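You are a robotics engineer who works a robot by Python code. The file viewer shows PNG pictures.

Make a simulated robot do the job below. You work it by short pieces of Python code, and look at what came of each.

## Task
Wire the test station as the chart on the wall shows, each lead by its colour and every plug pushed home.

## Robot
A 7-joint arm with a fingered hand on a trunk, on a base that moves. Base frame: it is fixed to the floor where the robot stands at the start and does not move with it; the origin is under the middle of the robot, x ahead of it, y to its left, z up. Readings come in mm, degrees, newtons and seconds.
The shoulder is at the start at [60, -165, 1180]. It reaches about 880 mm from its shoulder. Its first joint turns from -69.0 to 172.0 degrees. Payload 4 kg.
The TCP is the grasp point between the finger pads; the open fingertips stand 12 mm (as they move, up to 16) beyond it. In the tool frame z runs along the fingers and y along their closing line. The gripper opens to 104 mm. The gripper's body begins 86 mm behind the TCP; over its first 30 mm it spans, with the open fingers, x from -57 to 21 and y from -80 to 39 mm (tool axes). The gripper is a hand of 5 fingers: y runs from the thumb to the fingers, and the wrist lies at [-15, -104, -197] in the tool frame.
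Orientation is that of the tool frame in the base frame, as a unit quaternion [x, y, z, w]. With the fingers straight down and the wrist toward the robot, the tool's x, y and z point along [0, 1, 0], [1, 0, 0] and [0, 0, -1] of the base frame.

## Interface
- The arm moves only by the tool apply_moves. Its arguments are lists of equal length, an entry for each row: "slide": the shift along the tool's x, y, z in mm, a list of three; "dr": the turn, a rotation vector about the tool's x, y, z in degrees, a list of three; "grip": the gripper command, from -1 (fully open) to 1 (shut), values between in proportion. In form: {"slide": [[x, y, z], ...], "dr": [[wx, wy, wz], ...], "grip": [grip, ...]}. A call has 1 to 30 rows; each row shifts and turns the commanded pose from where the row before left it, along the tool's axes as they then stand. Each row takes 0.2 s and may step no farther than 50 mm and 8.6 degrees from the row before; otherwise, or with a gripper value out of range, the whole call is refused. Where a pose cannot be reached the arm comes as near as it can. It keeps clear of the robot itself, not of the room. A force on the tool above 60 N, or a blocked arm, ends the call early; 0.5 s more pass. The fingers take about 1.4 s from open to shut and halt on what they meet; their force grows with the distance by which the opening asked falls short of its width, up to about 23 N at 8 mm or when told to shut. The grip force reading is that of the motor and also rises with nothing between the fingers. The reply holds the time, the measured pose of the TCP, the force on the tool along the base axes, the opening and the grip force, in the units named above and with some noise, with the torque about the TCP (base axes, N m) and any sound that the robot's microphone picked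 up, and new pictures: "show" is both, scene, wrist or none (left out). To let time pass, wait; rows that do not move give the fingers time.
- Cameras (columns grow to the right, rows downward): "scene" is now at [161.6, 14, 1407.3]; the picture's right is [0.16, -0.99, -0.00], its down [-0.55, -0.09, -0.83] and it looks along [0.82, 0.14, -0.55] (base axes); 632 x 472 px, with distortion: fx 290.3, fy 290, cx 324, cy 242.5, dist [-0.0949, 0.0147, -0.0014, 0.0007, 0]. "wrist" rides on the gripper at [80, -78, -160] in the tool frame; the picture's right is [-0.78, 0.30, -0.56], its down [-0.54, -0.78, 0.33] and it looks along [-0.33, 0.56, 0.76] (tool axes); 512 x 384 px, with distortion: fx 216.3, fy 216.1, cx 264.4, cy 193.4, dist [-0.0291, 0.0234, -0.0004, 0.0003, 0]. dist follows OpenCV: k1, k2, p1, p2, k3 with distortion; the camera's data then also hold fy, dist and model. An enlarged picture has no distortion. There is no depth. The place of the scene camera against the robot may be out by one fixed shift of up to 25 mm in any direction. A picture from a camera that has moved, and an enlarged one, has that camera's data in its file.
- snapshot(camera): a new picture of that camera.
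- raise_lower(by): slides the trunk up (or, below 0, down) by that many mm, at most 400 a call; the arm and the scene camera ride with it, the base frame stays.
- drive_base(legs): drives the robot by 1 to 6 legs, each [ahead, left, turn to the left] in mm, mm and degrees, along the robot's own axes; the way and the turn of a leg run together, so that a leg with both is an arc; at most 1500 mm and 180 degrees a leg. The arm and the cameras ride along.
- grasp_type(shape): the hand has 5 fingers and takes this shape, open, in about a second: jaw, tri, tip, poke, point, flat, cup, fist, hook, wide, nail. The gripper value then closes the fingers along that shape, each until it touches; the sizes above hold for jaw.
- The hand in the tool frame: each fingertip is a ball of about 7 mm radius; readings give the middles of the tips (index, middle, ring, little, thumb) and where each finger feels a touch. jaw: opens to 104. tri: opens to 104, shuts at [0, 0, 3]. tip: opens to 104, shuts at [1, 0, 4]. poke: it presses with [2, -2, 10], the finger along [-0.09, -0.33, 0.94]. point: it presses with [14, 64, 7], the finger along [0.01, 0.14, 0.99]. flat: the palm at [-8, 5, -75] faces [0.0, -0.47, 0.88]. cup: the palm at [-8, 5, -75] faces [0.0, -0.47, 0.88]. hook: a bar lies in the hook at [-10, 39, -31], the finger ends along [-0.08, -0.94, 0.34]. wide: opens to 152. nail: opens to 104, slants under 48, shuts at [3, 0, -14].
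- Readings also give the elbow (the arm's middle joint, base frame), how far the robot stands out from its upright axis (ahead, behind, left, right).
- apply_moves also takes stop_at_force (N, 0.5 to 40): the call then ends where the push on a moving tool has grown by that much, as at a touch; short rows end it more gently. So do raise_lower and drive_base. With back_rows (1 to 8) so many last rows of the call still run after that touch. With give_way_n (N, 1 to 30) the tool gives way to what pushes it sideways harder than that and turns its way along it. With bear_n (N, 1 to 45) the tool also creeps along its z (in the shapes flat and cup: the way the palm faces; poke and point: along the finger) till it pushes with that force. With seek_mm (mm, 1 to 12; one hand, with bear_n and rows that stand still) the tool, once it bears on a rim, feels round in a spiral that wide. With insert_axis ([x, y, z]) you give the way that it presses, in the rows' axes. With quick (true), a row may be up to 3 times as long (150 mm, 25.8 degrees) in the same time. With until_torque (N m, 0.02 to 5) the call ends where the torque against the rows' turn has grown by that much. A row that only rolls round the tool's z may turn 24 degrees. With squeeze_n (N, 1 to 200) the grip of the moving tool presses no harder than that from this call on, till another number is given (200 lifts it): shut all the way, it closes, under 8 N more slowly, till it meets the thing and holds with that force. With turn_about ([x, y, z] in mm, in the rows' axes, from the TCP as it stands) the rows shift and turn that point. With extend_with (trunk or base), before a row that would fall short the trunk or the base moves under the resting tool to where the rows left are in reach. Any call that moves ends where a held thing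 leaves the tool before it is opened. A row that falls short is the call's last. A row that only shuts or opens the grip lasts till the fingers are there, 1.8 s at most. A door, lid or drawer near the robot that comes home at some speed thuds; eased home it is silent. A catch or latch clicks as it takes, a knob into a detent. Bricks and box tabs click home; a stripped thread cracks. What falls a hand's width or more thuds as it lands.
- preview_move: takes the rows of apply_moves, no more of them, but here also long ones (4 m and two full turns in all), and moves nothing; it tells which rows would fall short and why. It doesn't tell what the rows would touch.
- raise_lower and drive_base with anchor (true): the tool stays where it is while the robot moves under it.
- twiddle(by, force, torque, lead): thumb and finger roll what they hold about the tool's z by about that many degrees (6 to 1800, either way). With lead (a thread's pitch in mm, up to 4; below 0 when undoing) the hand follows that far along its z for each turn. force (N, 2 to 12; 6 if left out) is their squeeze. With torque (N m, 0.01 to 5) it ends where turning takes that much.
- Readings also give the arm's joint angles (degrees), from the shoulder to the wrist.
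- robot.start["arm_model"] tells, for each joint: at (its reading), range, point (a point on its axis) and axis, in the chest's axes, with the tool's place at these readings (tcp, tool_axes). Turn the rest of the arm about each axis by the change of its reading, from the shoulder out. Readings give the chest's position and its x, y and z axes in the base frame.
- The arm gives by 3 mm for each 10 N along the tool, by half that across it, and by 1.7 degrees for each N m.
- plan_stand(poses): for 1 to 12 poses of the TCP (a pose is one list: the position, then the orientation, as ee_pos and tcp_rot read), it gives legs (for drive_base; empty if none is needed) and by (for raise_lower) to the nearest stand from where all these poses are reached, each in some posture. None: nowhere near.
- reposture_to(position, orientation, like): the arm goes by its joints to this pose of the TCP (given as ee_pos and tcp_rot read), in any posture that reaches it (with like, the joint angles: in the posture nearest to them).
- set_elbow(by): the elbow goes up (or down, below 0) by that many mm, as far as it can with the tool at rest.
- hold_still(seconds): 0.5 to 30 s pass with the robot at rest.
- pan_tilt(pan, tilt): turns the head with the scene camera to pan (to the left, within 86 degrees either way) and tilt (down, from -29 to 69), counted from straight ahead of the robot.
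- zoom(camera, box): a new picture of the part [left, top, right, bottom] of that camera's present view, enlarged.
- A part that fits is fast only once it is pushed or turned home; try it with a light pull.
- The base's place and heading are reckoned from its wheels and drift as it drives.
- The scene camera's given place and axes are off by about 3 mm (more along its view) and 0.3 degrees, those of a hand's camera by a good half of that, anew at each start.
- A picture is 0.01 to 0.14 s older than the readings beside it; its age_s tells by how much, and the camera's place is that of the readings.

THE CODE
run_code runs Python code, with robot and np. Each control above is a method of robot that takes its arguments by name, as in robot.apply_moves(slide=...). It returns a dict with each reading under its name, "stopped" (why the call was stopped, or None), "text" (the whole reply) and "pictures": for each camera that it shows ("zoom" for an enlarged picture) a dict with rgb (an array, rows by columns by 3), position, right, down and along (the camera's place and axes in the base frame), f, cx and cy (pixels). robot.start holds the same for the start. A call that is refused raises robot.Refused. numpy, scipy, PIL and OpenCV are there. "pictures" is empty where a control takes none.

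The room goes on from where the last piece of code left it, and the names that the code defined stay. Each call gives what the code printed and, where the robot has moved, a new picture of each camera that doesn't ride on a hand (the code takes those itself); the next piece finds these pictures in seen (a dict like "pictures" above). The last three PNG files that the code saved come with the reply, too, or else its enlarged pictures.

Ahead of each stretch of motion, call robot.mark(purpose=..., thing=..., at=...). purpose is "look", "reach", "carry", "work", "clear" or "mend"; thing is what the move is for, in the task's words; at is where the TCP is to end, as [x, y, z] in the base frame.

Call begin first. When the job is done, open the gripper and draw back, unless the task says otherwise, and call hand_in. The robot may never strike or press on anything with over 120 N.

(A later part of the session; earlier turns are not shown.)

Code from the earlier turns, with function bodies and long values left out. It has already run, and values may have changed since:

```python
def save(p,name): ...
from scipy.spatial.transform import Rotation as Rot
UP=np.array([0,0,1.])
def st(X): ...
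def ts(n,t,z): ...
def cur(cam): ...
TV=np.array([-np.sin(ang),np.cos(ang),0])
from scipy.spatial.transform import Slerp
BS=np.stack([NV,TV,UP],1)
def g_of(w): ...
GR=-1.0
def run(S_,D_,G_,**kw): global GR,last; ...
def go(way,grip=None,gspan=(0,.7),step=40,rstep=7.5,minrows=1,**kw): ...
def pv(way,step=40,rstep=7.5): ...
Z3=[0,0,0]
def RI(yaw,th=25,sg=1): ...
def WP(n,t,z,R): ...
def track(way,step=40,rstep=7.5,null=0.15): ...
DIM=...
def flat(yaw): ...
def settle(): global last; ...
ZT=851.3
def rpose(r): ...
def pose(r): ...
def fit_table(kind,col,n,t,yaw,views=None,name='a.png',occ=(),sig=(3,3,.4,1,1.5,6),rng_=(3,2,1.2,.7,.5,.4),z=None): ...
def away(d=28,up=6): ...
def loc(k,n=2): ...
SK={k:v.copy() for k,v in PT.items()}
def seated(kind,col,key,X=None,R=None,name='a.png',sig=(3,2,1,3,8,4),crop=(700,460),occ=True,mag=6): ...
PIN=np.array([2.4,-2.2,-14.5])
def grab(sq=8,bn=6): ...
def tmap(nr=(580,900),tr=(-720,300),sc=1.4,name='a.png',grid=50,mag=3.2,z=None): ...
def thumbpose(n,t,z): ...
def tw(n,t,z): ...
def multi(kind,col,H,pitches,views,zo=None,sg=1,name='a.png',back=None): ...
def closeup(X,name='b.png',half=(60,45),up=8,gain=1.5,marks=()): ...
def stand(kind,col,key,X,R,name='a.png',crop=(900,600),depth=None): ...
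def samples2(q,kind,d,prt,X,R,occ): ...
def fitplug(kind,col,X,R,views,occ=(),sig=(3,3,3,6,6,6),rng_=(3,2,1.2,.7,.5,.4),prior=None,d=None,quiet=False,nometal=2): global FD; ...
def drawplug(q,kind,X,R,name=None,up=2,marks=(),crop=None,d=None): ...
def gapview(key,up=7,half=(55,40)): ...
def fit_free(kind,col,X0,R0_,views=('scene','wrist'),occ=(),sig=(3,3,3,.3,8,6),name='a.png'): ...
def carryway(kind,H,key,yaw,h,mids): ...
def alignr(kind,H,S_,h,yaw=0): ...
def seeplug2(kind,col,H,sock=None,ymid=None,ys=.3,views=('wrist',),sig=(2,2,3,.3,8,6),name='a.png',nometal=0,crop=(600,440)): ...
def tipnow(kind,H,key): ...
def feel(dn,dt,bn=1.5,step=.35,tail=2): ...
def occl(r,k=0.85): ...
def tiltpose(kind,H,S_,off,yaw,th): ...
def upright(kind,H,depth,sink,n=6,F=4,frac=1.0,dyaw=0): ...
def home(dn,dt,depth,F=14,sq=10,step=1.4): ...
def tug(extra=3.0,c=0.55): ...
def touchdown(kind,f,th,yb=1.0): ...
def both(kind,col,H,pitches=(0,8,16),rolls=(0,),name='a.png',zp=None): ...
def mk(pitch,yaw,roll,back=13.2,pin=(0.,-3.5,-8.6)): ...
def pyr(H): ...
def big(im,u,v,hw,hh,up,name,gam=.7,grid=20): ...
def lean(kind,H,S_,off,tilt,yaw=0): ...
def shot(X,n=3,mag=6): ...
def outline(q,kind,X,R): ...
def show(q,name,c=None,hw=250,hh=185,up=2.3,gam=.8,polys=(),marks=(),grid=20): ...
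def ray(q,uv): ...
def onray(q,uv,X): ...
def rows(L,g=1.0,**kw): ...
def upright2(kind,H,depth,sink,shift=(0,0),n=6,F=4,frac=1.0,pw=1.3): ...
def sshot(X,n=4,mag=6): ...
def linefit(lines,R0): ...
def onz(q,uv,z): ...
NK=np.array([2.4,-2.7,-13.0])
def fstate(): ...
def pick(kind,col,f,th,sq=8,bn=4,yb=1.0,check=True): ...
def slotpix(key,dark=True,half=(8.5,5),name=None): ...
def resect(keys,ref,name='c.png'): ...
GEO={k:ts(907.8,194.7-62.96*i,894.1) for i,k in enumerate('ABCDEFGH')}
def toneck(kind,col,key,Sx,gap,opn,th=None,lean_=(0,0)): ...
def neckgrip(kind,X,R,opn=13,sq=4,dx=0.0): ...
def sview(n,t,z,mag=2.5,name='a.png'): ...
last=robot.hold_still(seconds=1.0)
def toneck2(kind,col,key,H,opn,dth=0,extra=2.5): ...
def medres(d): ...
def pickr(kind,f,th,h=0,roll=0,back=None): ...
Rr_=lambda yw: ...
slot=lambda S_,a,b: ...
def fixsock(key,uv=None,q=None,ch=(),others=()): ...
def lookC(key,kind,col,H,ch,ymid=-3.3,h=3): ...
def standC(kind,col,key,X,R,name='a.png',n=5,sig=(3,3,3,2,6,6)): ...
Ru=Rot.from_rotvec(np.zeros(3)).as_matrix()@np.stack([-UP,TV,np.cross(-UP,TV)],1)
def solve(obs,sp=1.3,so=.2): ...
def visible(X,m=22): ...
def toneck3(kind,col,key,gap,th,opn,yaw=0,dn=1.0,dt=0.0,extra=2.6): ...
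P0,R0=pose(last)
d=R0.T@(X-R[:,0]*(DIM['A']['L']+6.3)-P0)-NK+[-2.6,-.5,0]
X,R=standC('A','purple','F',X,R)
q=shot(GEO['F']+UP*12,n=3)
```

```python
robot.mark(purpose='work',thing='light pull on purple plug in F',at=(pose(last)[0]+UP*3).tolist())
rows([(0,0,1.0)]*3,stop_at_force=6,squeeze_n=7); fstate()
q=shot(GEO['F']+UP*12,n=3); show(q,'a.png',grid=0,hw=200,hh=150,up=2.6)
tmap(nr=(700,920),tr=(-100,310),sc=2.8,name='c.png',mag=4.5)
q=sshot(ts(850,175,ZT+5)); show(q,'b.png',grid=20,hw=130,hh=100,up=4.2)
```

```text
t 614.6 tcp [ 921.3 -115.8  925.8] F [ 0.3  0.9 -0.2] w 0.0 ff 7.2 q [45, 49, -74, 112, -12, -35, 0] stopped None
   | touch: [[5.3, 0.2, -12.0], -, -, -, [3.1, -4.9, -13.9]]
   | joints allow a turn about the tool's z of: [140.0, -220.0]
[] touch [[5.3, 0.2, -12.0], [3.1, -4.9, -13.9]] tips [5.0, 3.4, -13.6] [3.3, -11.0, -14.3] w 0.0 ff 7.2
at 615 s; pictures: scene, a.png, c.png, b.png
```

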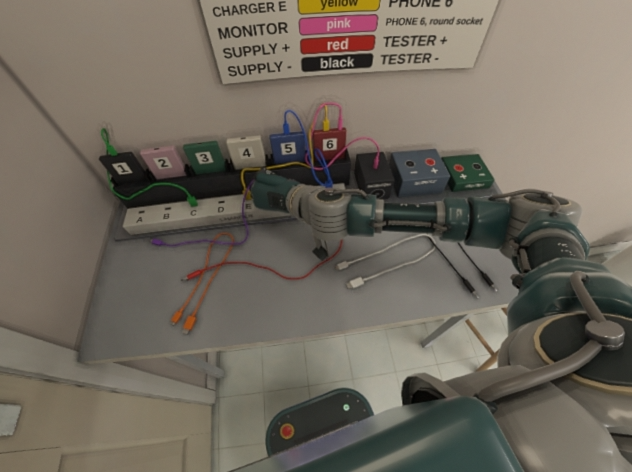

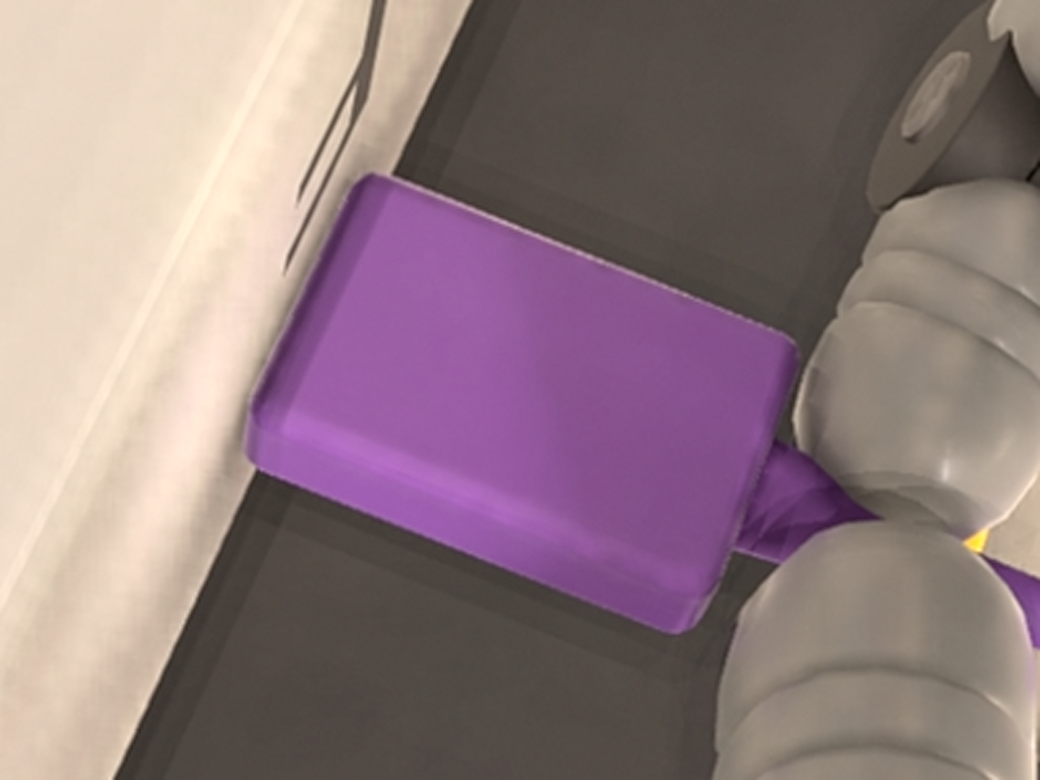

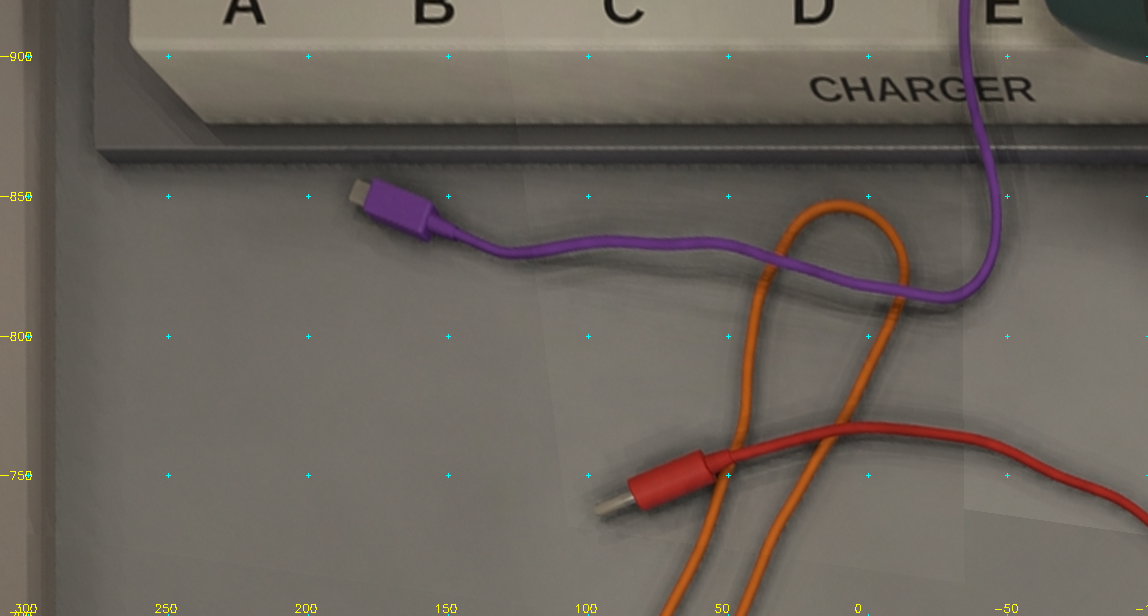

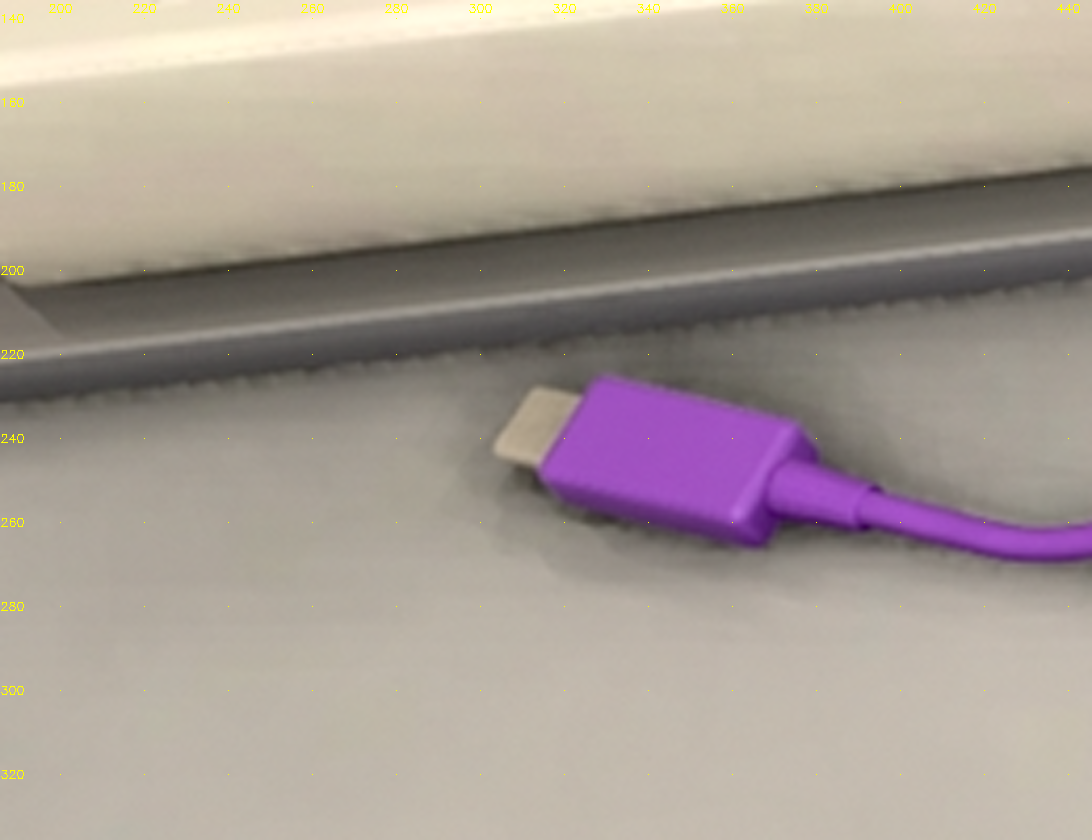

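```python
fp=fit_table('C','purple',848,177,68,name='a.png')
P0,R0=pose(last); w1=away(30,8)
c=np.array([fp[0],fp[1]])-10.5*np.array([np.cos(np.radians(fp[2])),np.sin(np.radians(fp[2]))])
Rd=RI(fp[2]-90,76); wd=WP(c[0],c[1],ZT+6.5+7.3,Rd)
for nm,p in (('little',(-58,-7,-67)),('corner',(-58,41,-60)),('knuckle',(0,48,-37)),('cam',(80,-78,-160))): print(nm,st(wd[0]+Rd@np.array(p)))
sl=Slerp([0,1],Rot.from_matrix([w1[1],Rd]))
way=[w1,WP(815,-90,960,sl(.15).as_matrix()),WP(800,60,945,sl(.7).as_matrix()),(wd[0]+UP*14,Rd)]
track(way); pv(way)
```

```text
fit d [ 0.9 -1.3  0.1 -0.4 -2.8  0.5] n 104 med 0.34 px
purple C [849.5 177.3 854.6] yaw 68.5 pitch 2.8 roll -0.4
little [886.6 146.3 930.7]
corner [905.8 190.3 923.9]
knuckle [861.2 215.4 887.5]
cam [715.1 137.6 987.5]
0 [ 921. -116.  926.] [ 45.  49. -74. 111. -12. -34.  -0.] e0 0 wr [ 745. -220. 1015.] el [ 634. -516. 1065.]
3 [827. -87. 955.] [ 43.  46. -73. 128.  -4. -56.  -2.] e0 0 wr [ 660. -185. 1067.] el [ 635. -504. 1053.]
6 [803.  21. 942.] [ 48.  22. -69. 116.  14. -74.   3.] e0 0 wr [ 675.  -65. 1103.] el [ 675. -375. 1020.]
9 [832. 127. 899.] [ 52.   5. -68.  86.  26. -68.   6.] e0 0 wr [ 745.   42. 1087.] el [ 684. -267. 1030.]
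11 [852. 167. 866.] [ 55.  -3. -68.  68.  32. -60.   5.] e0 0 wr [ 783.   82. 1061.] el [ 682. -222. 1044.]
11 rows: every row is in reach
fingertips at the last pose, as now bent (base frame): [[764.0, 403.0, 879.0], [766.0, 396.0, 926.0], [780.0, 392.0, 936.0], [790.0, 391.0, 944.0], [764.0, 388.0, 881.0]]
at 615 s; pictures: scene, a.png
```

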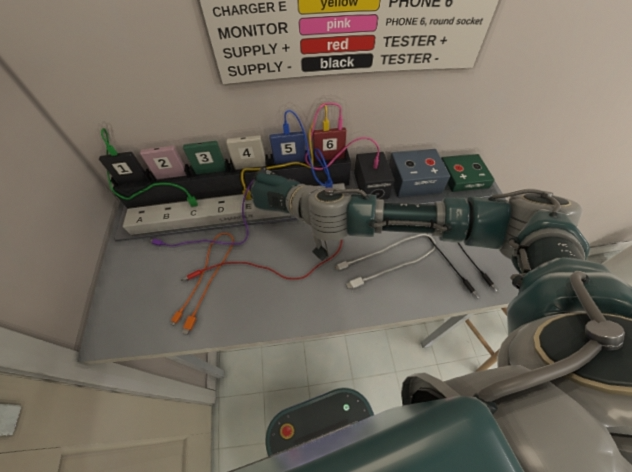

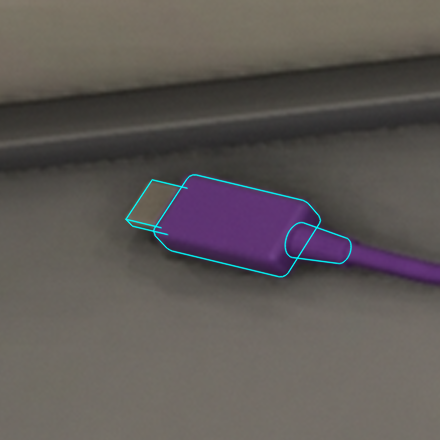

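```python
Rd=RI(fp[2]-90,70); wd=WP(c[0],c[1],ZT+6.5+7.3,Rd)
way=[w1,WP(815,-90,960,sl(.15).as_matrix()),WP(800,60,945,sl(.68).as_matrix()),(wd[0]+UP*10,Rd)]
robot.mark(purpose='clear',thing='purple plug in F',at=w1[0].tolist())
run([Z3],[Z3],[g_of(19)])
robot.mark(purpose='mend',thing='slide purple small plug away from the charger',at=wd[0].tolist())
go(way,grip=1.0,gspan=(.3,.9),step=34,squeeze_n=2); settle(); fstate()
Xc,Rc_=fit_free('C','purple',ts(fp[0],fp[1],854.55),flat(fp[2]),views=('wrist',),occ=occl(last),sig=(3,3,.3,1,1,6),name='b.png')
P0,R0=pose(last); print('pin in plug frame',Rc_.T@(P0+R0@PIN-Xc)); save(cur('wrist'),'a.png')
```

```text
t 616.6 tcp [ 921.4 -116.2  927.4] F [1.  0.2 0.3] w 18.9 ff 0.0 q [46, 49, -74, 112, -12, -35, 0] stopped None
   | mean force: [-0.34, 0.33, -0.95]
   | joints allow a turn about the tool's z of: [140.0, -220.0]
t 619.8 tcp [852.2 168.8 862.8] F [-3.7  0.1  0.2] w 0.1 ff 2.1 q [55, -3, -72, 71, 25, -61, 9] stopped None
   | touch: [-, [-14.4, 33.8, -28.6], -, -, -]
   | joints allow a turn about the tool's z of: [80.0, -70.0]
   rows 13 err [-1.1  1.8  0.5] [0.1 0.  0.3]
['mean force: [-2.19, -0.07, 0.14]'] touch [[-11.9, 31.7, -28.7]] tips [4.0, 4.0, -14.4] [2.0, -7.2, -15.3] w 0.1 ff 2.5
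fit d [ 0.3 -0.1  0.6 -1.7 -2.9 -0.7] n 125 med 0.45 px
purple C [849.8 177.5 855.1] yaw 67.8 pitch 2.9 roll -1.6
pin in plug frame [-8.8  0.5 20.9]
at 620 s; pictures: scene, b.png, a.png
```

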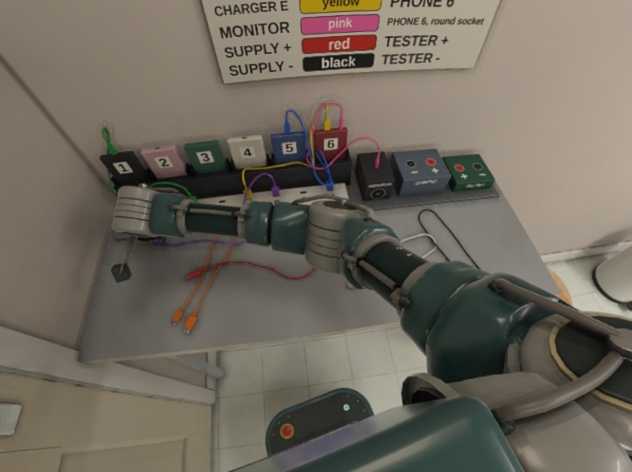

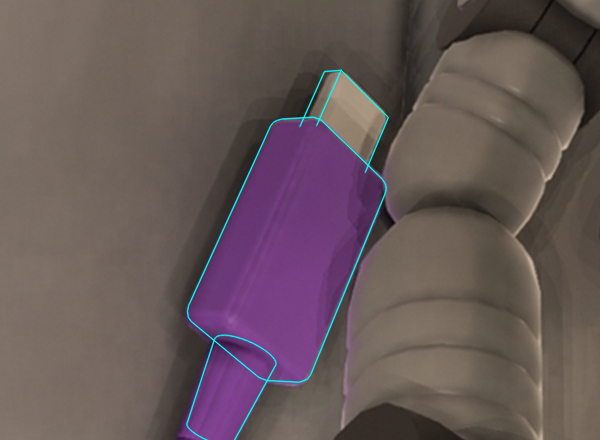

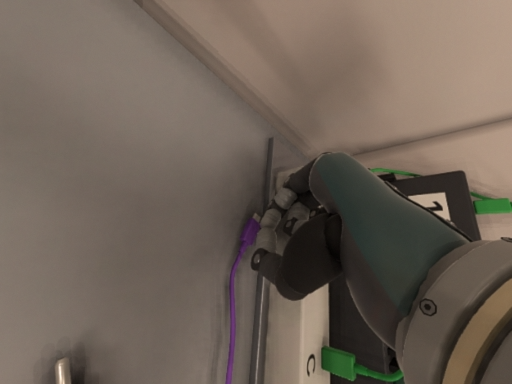

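```python
c=st(Xc-Rc_[:,0]*10.5)
Rd=RI(-8,69); wd=WP(c[0]-.5,c[1],ZT+6.5+7.3+3.5,Rd)
go([wd],step=6,rstep=5)
rows([(0,0,-1.4)]*5,stop_at_force=2.5); settle(); fstate(); print(st(pose(last)[0]+pose(last)[1]@PIN))
q=shot(Xc,mag=4); show(q,'a.png',grid=0)
```

```text
t 621.2 tcp [853.9 168.4 857.7] F [ 0.5 -0.5  3.8] w 0.1 ff 2.0 q [58, 1, -77, 70, 37, -52, -4] stopped None
   | touch: [-, -, [-28.5, 19.6, -29.6], -, -]
   | joints allow a turn about the tool's z of: [80.0, -60.0]
   rows 3 err [ 0.9 -0.5  1.8] [ 0.4 -0.1 -0.4]
t 622.4 tcp [854.  168.6 857.8] F [0.2 0.1 3. ] w 0.1 ff 2.2 q [58, 1, -77, 70, 37, -52, -4] stopped stopped in row 3: the force on the tool changed by as much as was asked; the commanded pose now lies on the row's line, as far along as the tool got
   | touch: [-, -, [-27.9, 18.8, -30.0], -, -]
   | joints allow a turn about the tool's z of: [80.0, -60.0]
   | stopped in row 3: the force on the tool changed by as much as was asked; the commanded pose now lies on the row's line, as far along as the tool got
['mean force: [0.59, -0.02, 1.73]'] touch [[-28.3, 17.9, -30.6]] tips [4.0, 4.0, -14.4] [2.0, -7.2, -15.3] w 0.1 ff 1.9
[845.  166.2 869.9]
at 623 s; pictures: scene, a.png
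```

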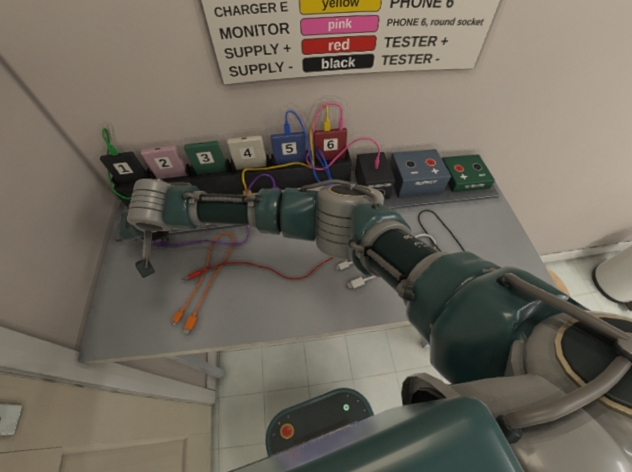

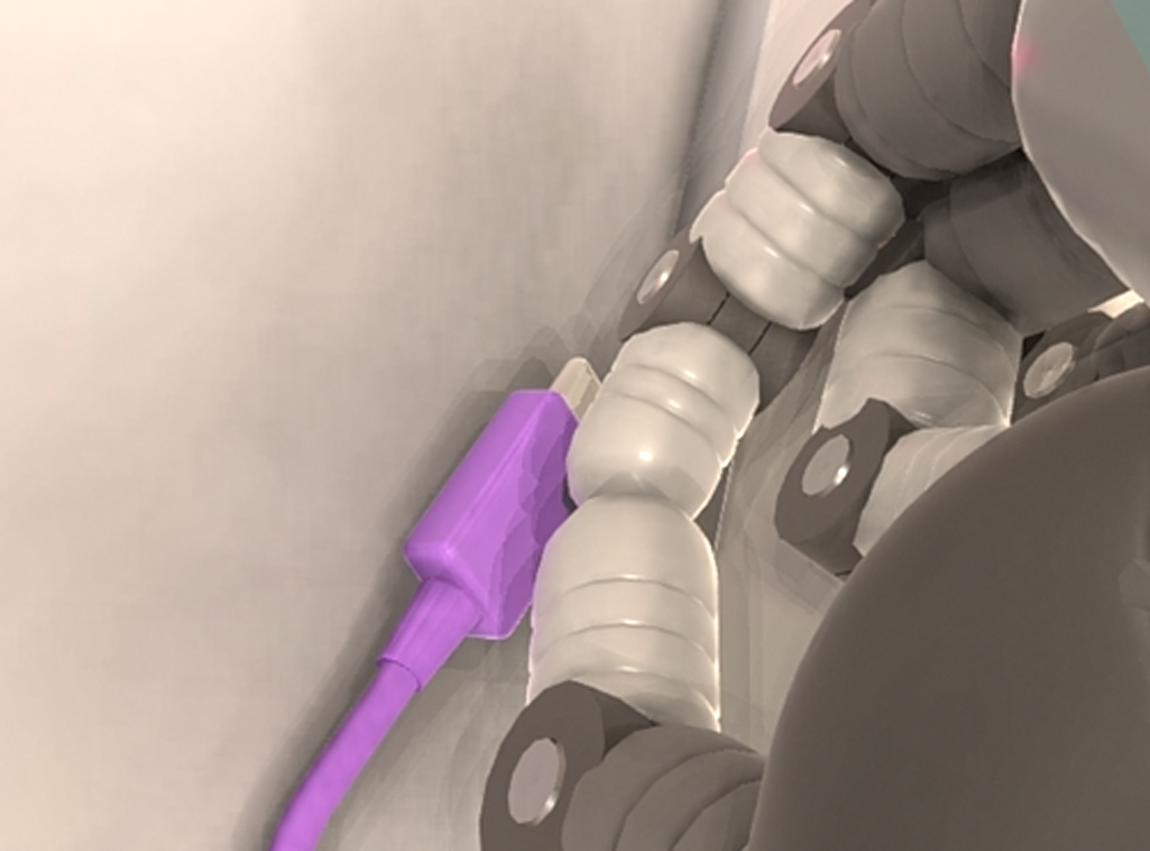

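```python
Rd=RI(-8,52); wd=WP(c[0]-.5,c[1],ZT+6.5+7.3+3.5,Rd)
go([wd],step=6,rstep=6)
rows([(0,0,-1.4)]*5,stop_at_force=2.5); settle(); fstate(); print(st(pose(last)[0]+pose(last)[1]@PIN))
q=shot(Xc,mag=4); show(q,'a.png',grid=0)
```

```text
t 624.4 tcp [857.4 168.6 858. ] F [0.3 0.7 0.1] w 0.1 ff 2.1 q [56, 0, -82, 75, 15, -54, 4] stopped None
   | joints allow a turn about the tool's z of: [70.0, -80.0]
   rows 3 err [ 1.1  0.1 -0.7] [-0.3  0.3  0.2]
t 625.8 tcp [857.4 167.7 856.3] F [-0.4  0.   1.2] w 0.1 ff 1.5 q [56, 0, -82, 75, 15, -53, 4] stopped stopped in row 4: the force on the tool changed by as much as was asked; the commanded pose now lies on the row's line, as far along as the tool got
   | joints allow a turn about the tool's z of: [70.0, -80.0]
   | stopped in row 4: the force on the tool changed by as much as was asked; the commanded pose now lies on the row's line, as far along as the tool got
['mean force: [0.34, 0.34, 1.71]'] touch [] tips [4.0, 4.0, -14.4] [2.0, -7.2, -15.3] w 0.1 ff 1.9
[846.5 167.  866.3]
at 626 s; pictures: scene, a.png
```

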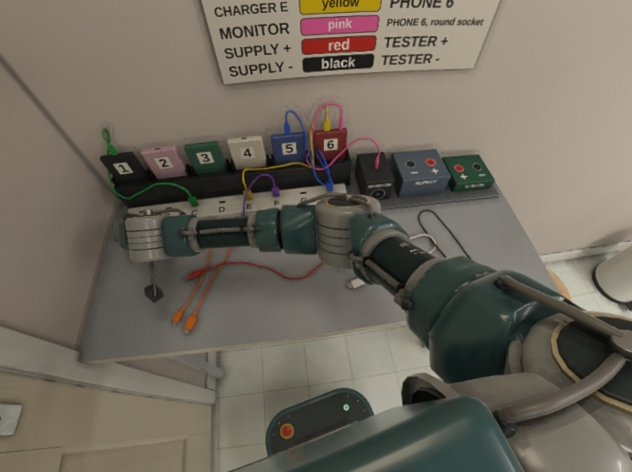

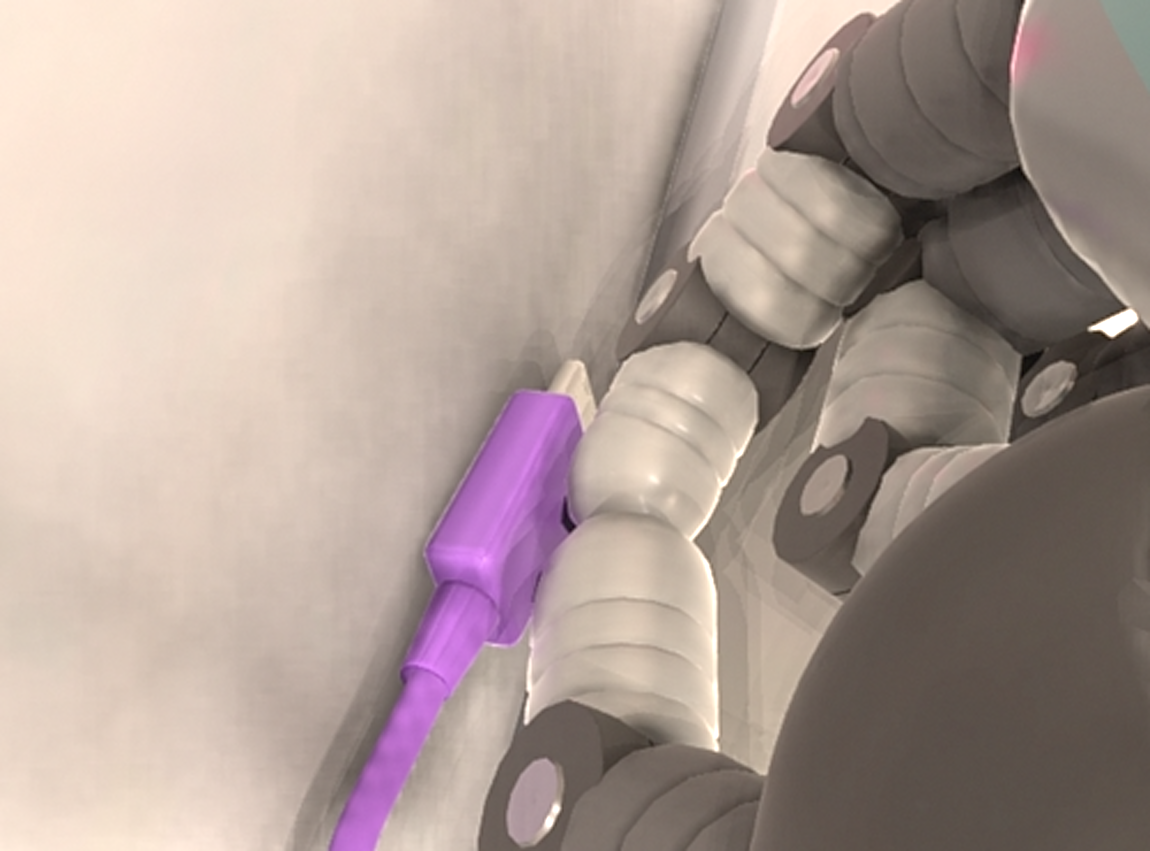

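```python
P0,R0=pose(last); pz=st(P0+R0@PIN)
w=WP(pz[0]-48,pz[1]-3,pz[2]-.5,RI(14,52))
robot.mark(purpose='mend',thing='slide purple small plug away from the charger',at=w[0].tolist())
go([w],step=9,rstep=4.5,bear_n=2.5,insert_axis=(rpose(last)[1].T@-UP).tolist()); fstate()
q=shot(pose(last)[0],mag=2.5); show(q,'a.png',grid=0)
```

```text
t 628.0 tcp [807.6 170.4 851.5] F [-0.1  0.   0.4] w 0.1 ff 1.3 q [59, 7, -88, 84, 29, -41, -12] stopped None
   | joints allow a turn about the tool's z of: [70.0, -100.0]
   rows 6 err [-0.9  1.7 -4.4] [-0.1 -0.4 -0. ]
[] touch [] tips [4.0, 4.0, -14.4] [2.0, -7.2, -15.3] w 0.1 ff 1.3
at 628 s; pictures: scene, a.png
```

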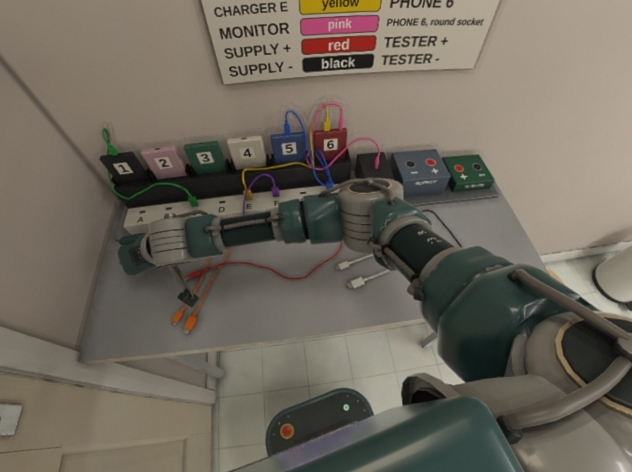

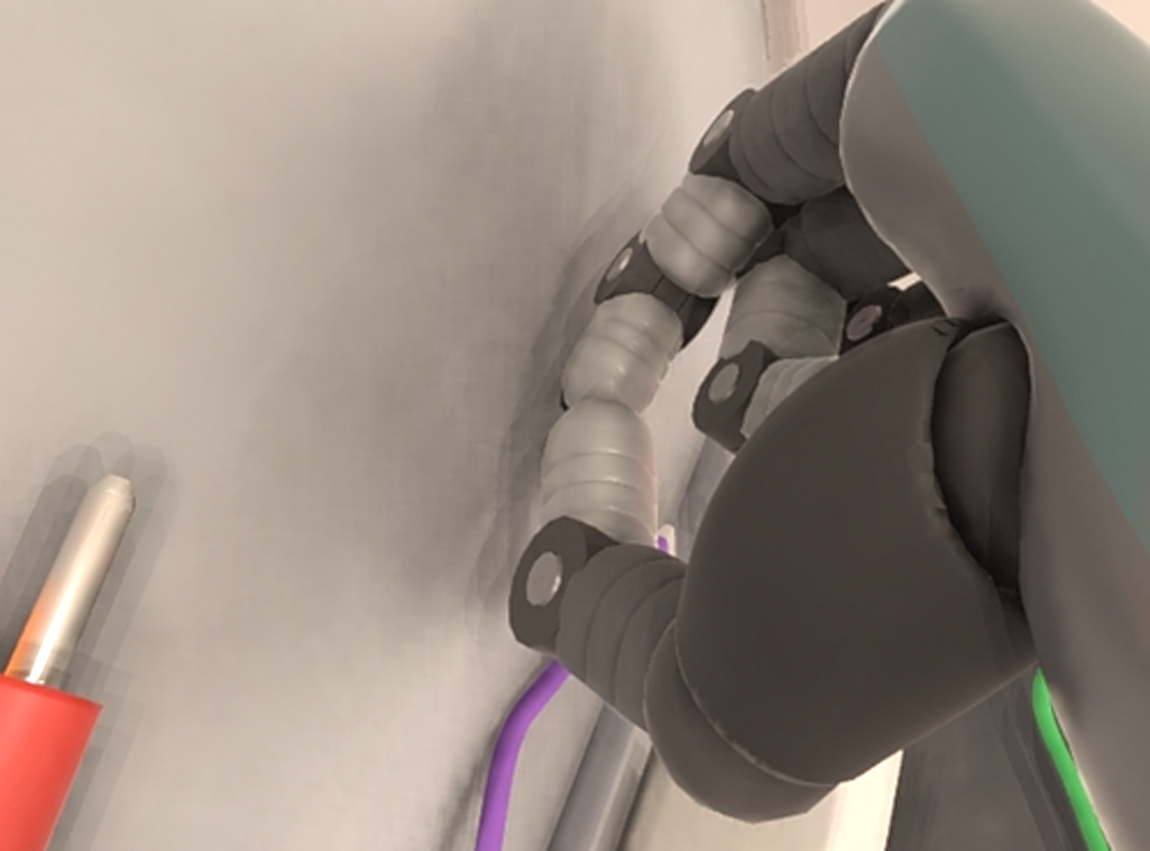

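```python
q=shot(Xc,mag=5); show(q,'a.png',grid=0,polys=outline(q,'C',Xc,Rc_))
print(st(pose(last)[0]+pose(last)[1]@PIN))
```

```text
[797.6 165.7 861.4]
at 628 s; pictures: a.png
```

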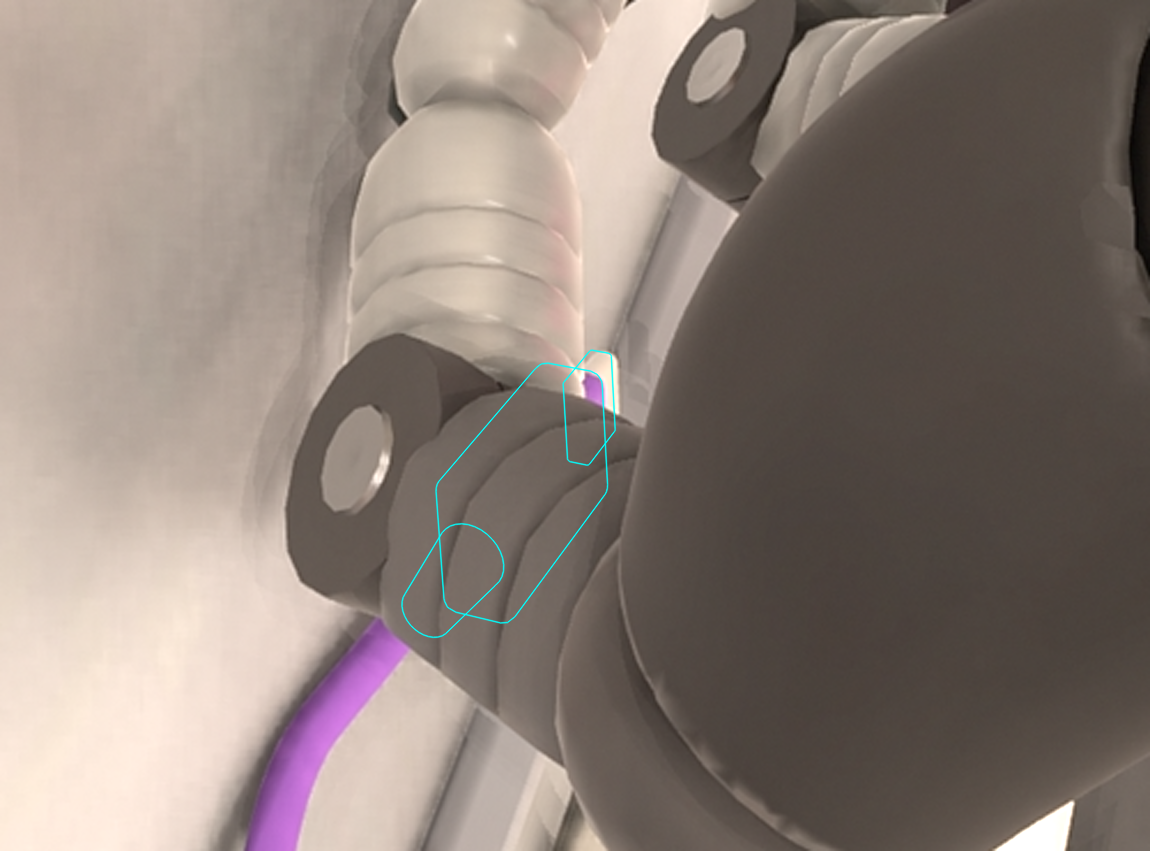

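```python
Rd=RI(0,45); th0=np.array([2.0,-29.,-13.])
wt=lambda n,t,z,R,p=th0:(ts(n,t,z)-R@p,R)
P0,R0=pose(last)
way=[(P0+BS@np.array([10,3,13]),R0),wt(852.5,154,ZT+8+11,Rd)]
pv(way)
robot.mark(purpose='mend',thing='thumb behind the purple small plug',at=way[-1][0].tolist())
go(way,grip=g_of(40),gspan=(0,.8),step=14,minrows=5); settle(); fstate()
Xc,Rc_=fit_free('C','purple',Xc,Rc_,views=('wrist',),occ=occl(last),sig=(3,3,.3,1,1,6),name='b.png')
P0,R0=pose(last); ft=np.array(last['fingertips']); print('thumb',st(P0+R0@ft[4]),'index',st(P0+R0@ft[0]),'corner',st(Xc-Rc_[:,0]*21.7-Rc_[:,1]*6.2))
q=shot(Xc,mag=2.5); show(q,'a.png',grid=0,marks=[ts(861,t,ZT) for t in (120,150,180)])
```

```text
3 rows: every row is in reach
fingertips at the last pose, as now bent (base frame): [[765.0, 417.0, 870.0], [751.0, 404.0, 905.0], [757.0, 404.0, 922.0], [761.0, 404.0, 934.0], [769.0, 405.0, 872.0]]
t 629.5 tcp [863.9 181.1 862.6] F [ 0.6 -0.1  0.4] w 38.4 ff 0.1 q [56, 0, -82, 74, 11, -47, -2] stopped None
   | joints allow a turn about the tool's z of: [70.0, -80.0]
   rows 5 err [ 0.8 -1.9  0.1] [-0.   0.3 -0.3]
['mean force: [-0.07, -0.23, 0.31]'] touch [] tips [2.5, 27.0, -13.5] [2.0, -28.2, -14.9] w 39.9 ff 0.0
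fit d [-0.2 -1.1  1.  -1.9 -3.6  0.9] n 104 med 0.62 px
purple C [850.7 176.9 856.1] yaw 68.9 pitch 6.5 roll -3.6
thumb [851.3 153.1 872.5] index [852.3 208.3 871.2] corner [848.7 154.5 854.1]
at 630 s; pictures: scene, b.png, a.png
```

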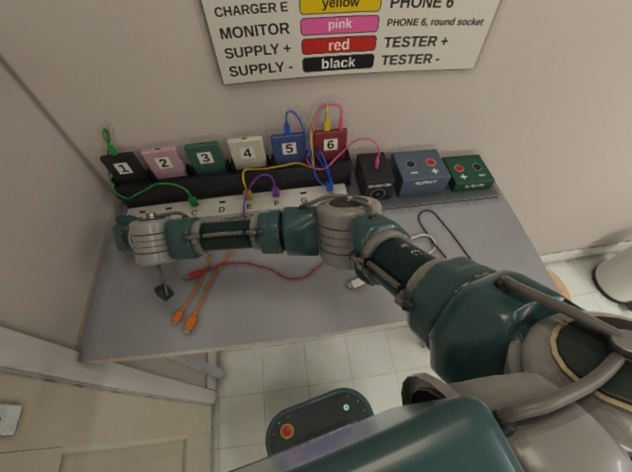

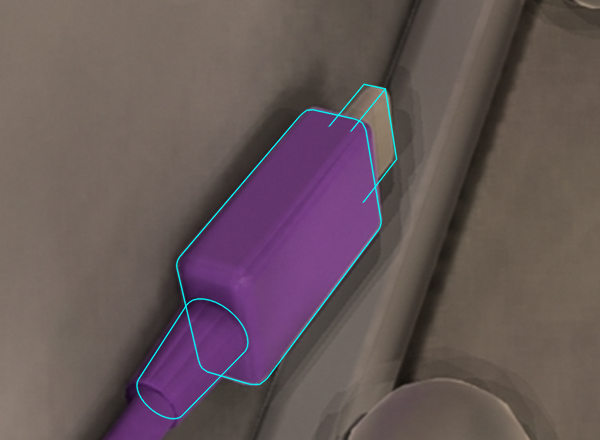

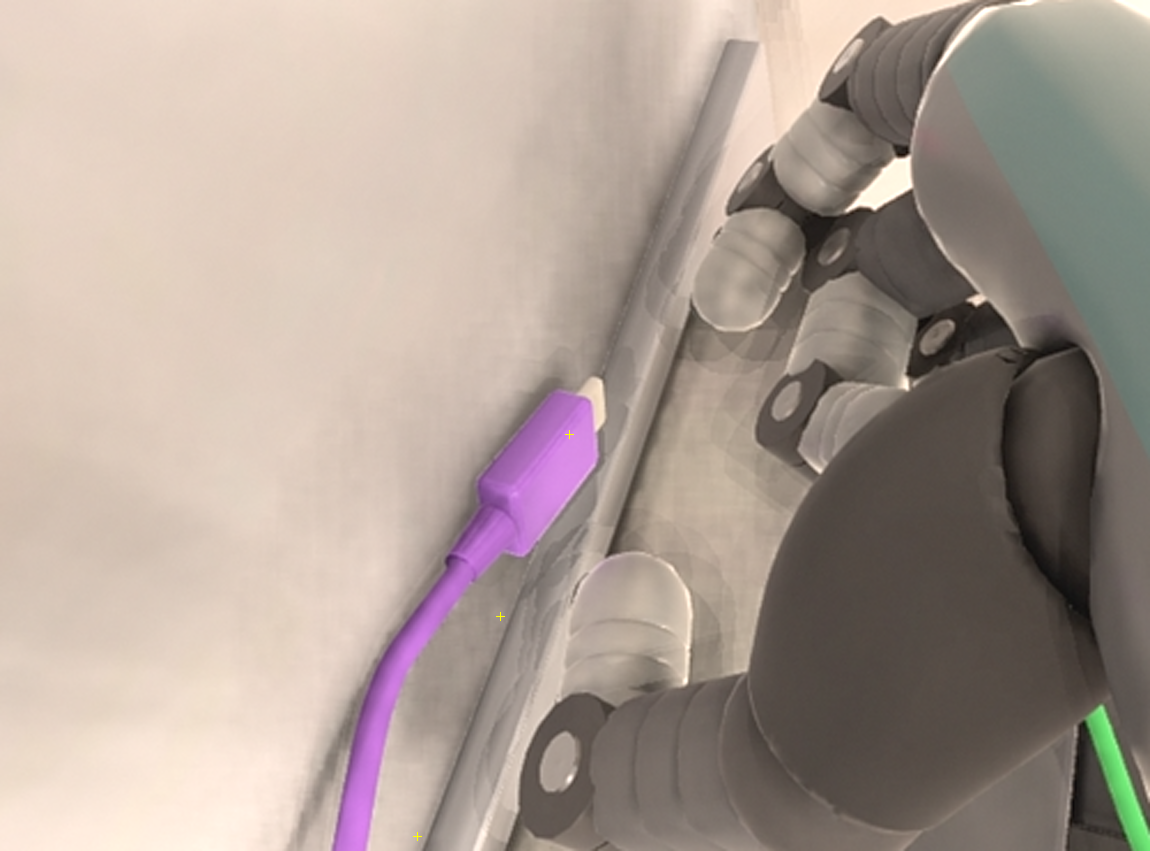

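```python
rows([(2.6,-1,-3)]+[(0,0,-2)]*5,g=GR,stop_at_force=2.5); fstate()
P0,R0=pose(last); ft=np.array(last['fingertips']); print('thumb',st(P0+R0@ft[4]),'index',st(P0+R0@ft[0]))
q=shot(Xc,mag=3); show(q,'a.png',grid=0)
```

```text
t 631.5 tcp [867.9 181.6 848. ] F [ 0.3 -0.2  0. ] w 39.9 ff 0.0 q [55, 0, -83, 72, 10, -45, -2] stopped None
   | touch: [-, -, -, -, [8.0, -23.2, -7.9]]
   | joints allow a turn about the tool's z of: [60.0, -80.0]
[] touch [[8.0, -23.2, -7.9]] tips [2.5, 27.0, -13.5] [2.0, -28.2, -14.9] w 39.9 ff 0.0
thumb [855.9 153.5 857.2] index [856.8 208.7 855.9]
at 631 s; pictures: scene, a.png
```

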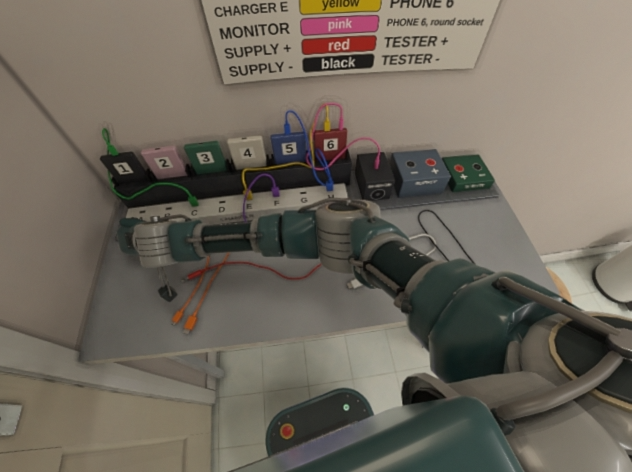

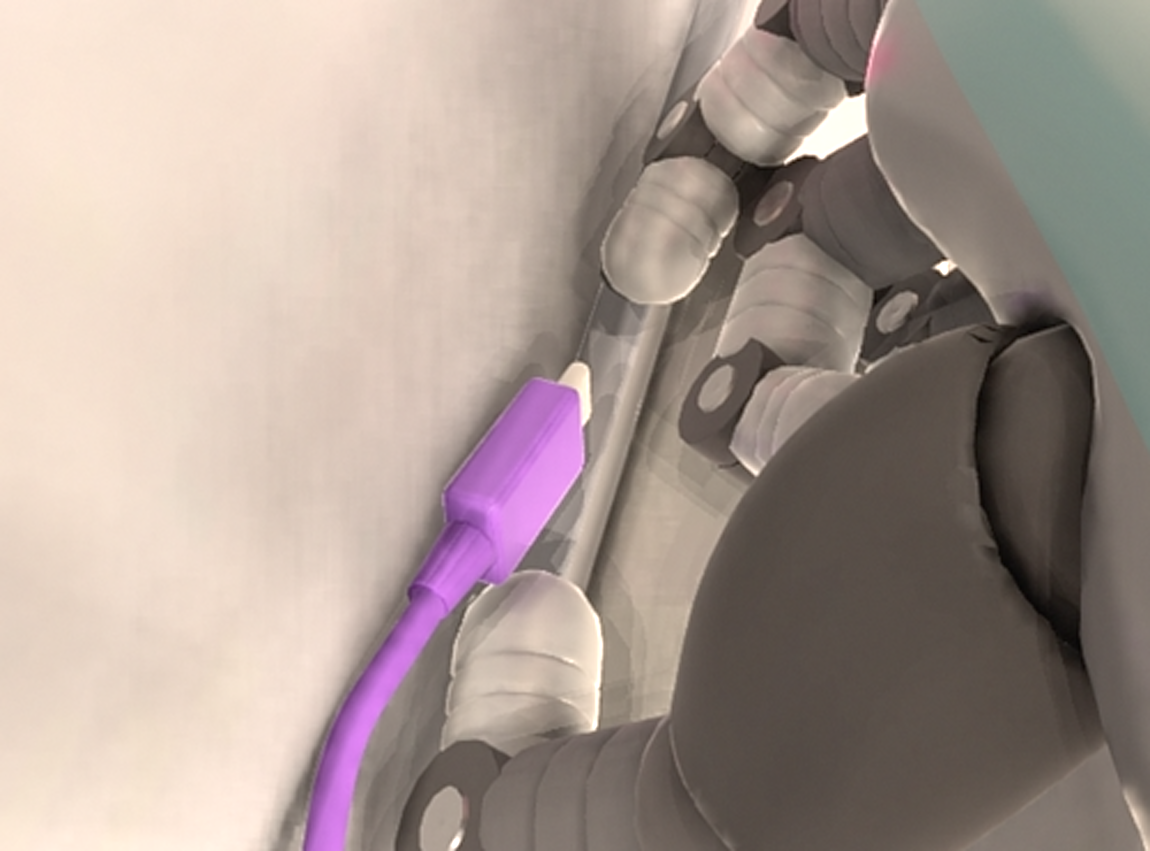

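```python
rows([(-.6,4,.8),(-.6,5,0),(-1.2,5,0),(-5,2,0)],g=GR,stop_at_force=5); fstate()
q=shot(Xc,mag=3); show(q,'a.png',grid=0)
```

```text
t 632.7 tcp [858.9 197.6 850.4] F [-0.2 -0.  -0.3] w 39.9 ff 0.0 q [57, -2, -87, 70, 11, -45, 3] stopped None
   | joints allow a turn about the tool's z of: [60.0, -70.0]
[] touch [] tips [2.5, 27.0, -13.5] [2.0, -28.2, -14.9] w 39.9 ff 0.0
at 633 s; pictures: scene, a.png
```

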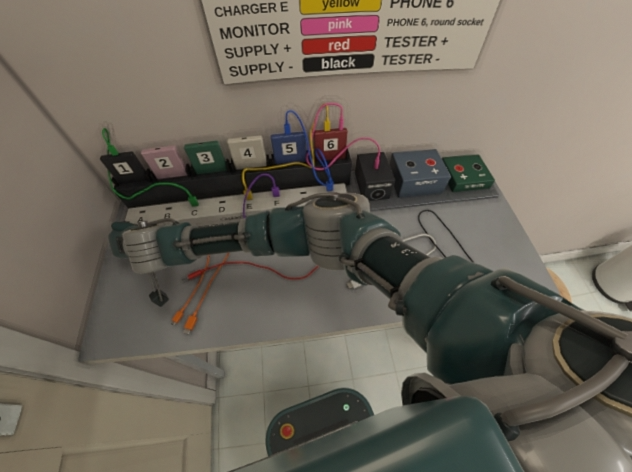

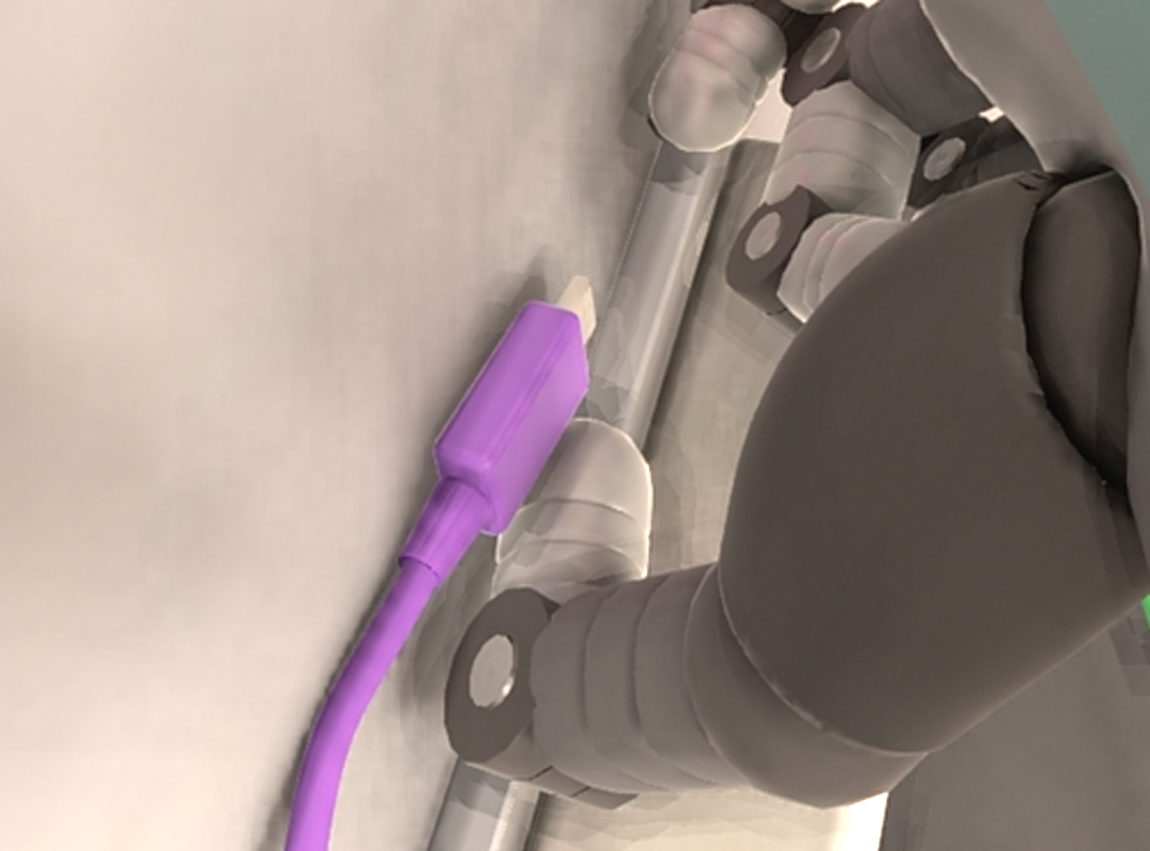

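```python
P0,R0=pose(last); tp=np.array(last['fingertips'][4]); T0=st(P0+R0@tp)
way=[wt(T0[0]-14,T0[1]+5,T0[2]-.4,RI(8,45),tp),wt(T0[0]-48,T0[1]+4,T0[2]-.4,RI(22,47),tp)]
robot.mark(purpose='mend',thing='slide purple small plug away from the charger',at=way[-1][0].tolist())
go(way,step=11,rstep=5); settle(); fstate()
q=shot(pose(last)[0]-TV*25,mag=2.5); show(q,'a.png',grid=0)
```

```text
t 634.5 tcp [799.6 202.4 848.2] F [ 0.5 -0.1  0.5] w 39.9 ff 0.1 q [63, 4, -96, 79, 29, -31, -13] stopped None
   | joints allow a turn about the tool's z of: [60.0, -90.0]
   rows 6 err [ 0.5 -1.5 -1.5] [ 0.  -0.3  0.1]
['mean force: [0.39, 0.39, 0.2]'] touch [] tips [2.5, 27.0, -13.5] [2.0, -28.2, -14.9] w 39.9 ff 0.1
at 635 s; pictures: scene, a.png
```

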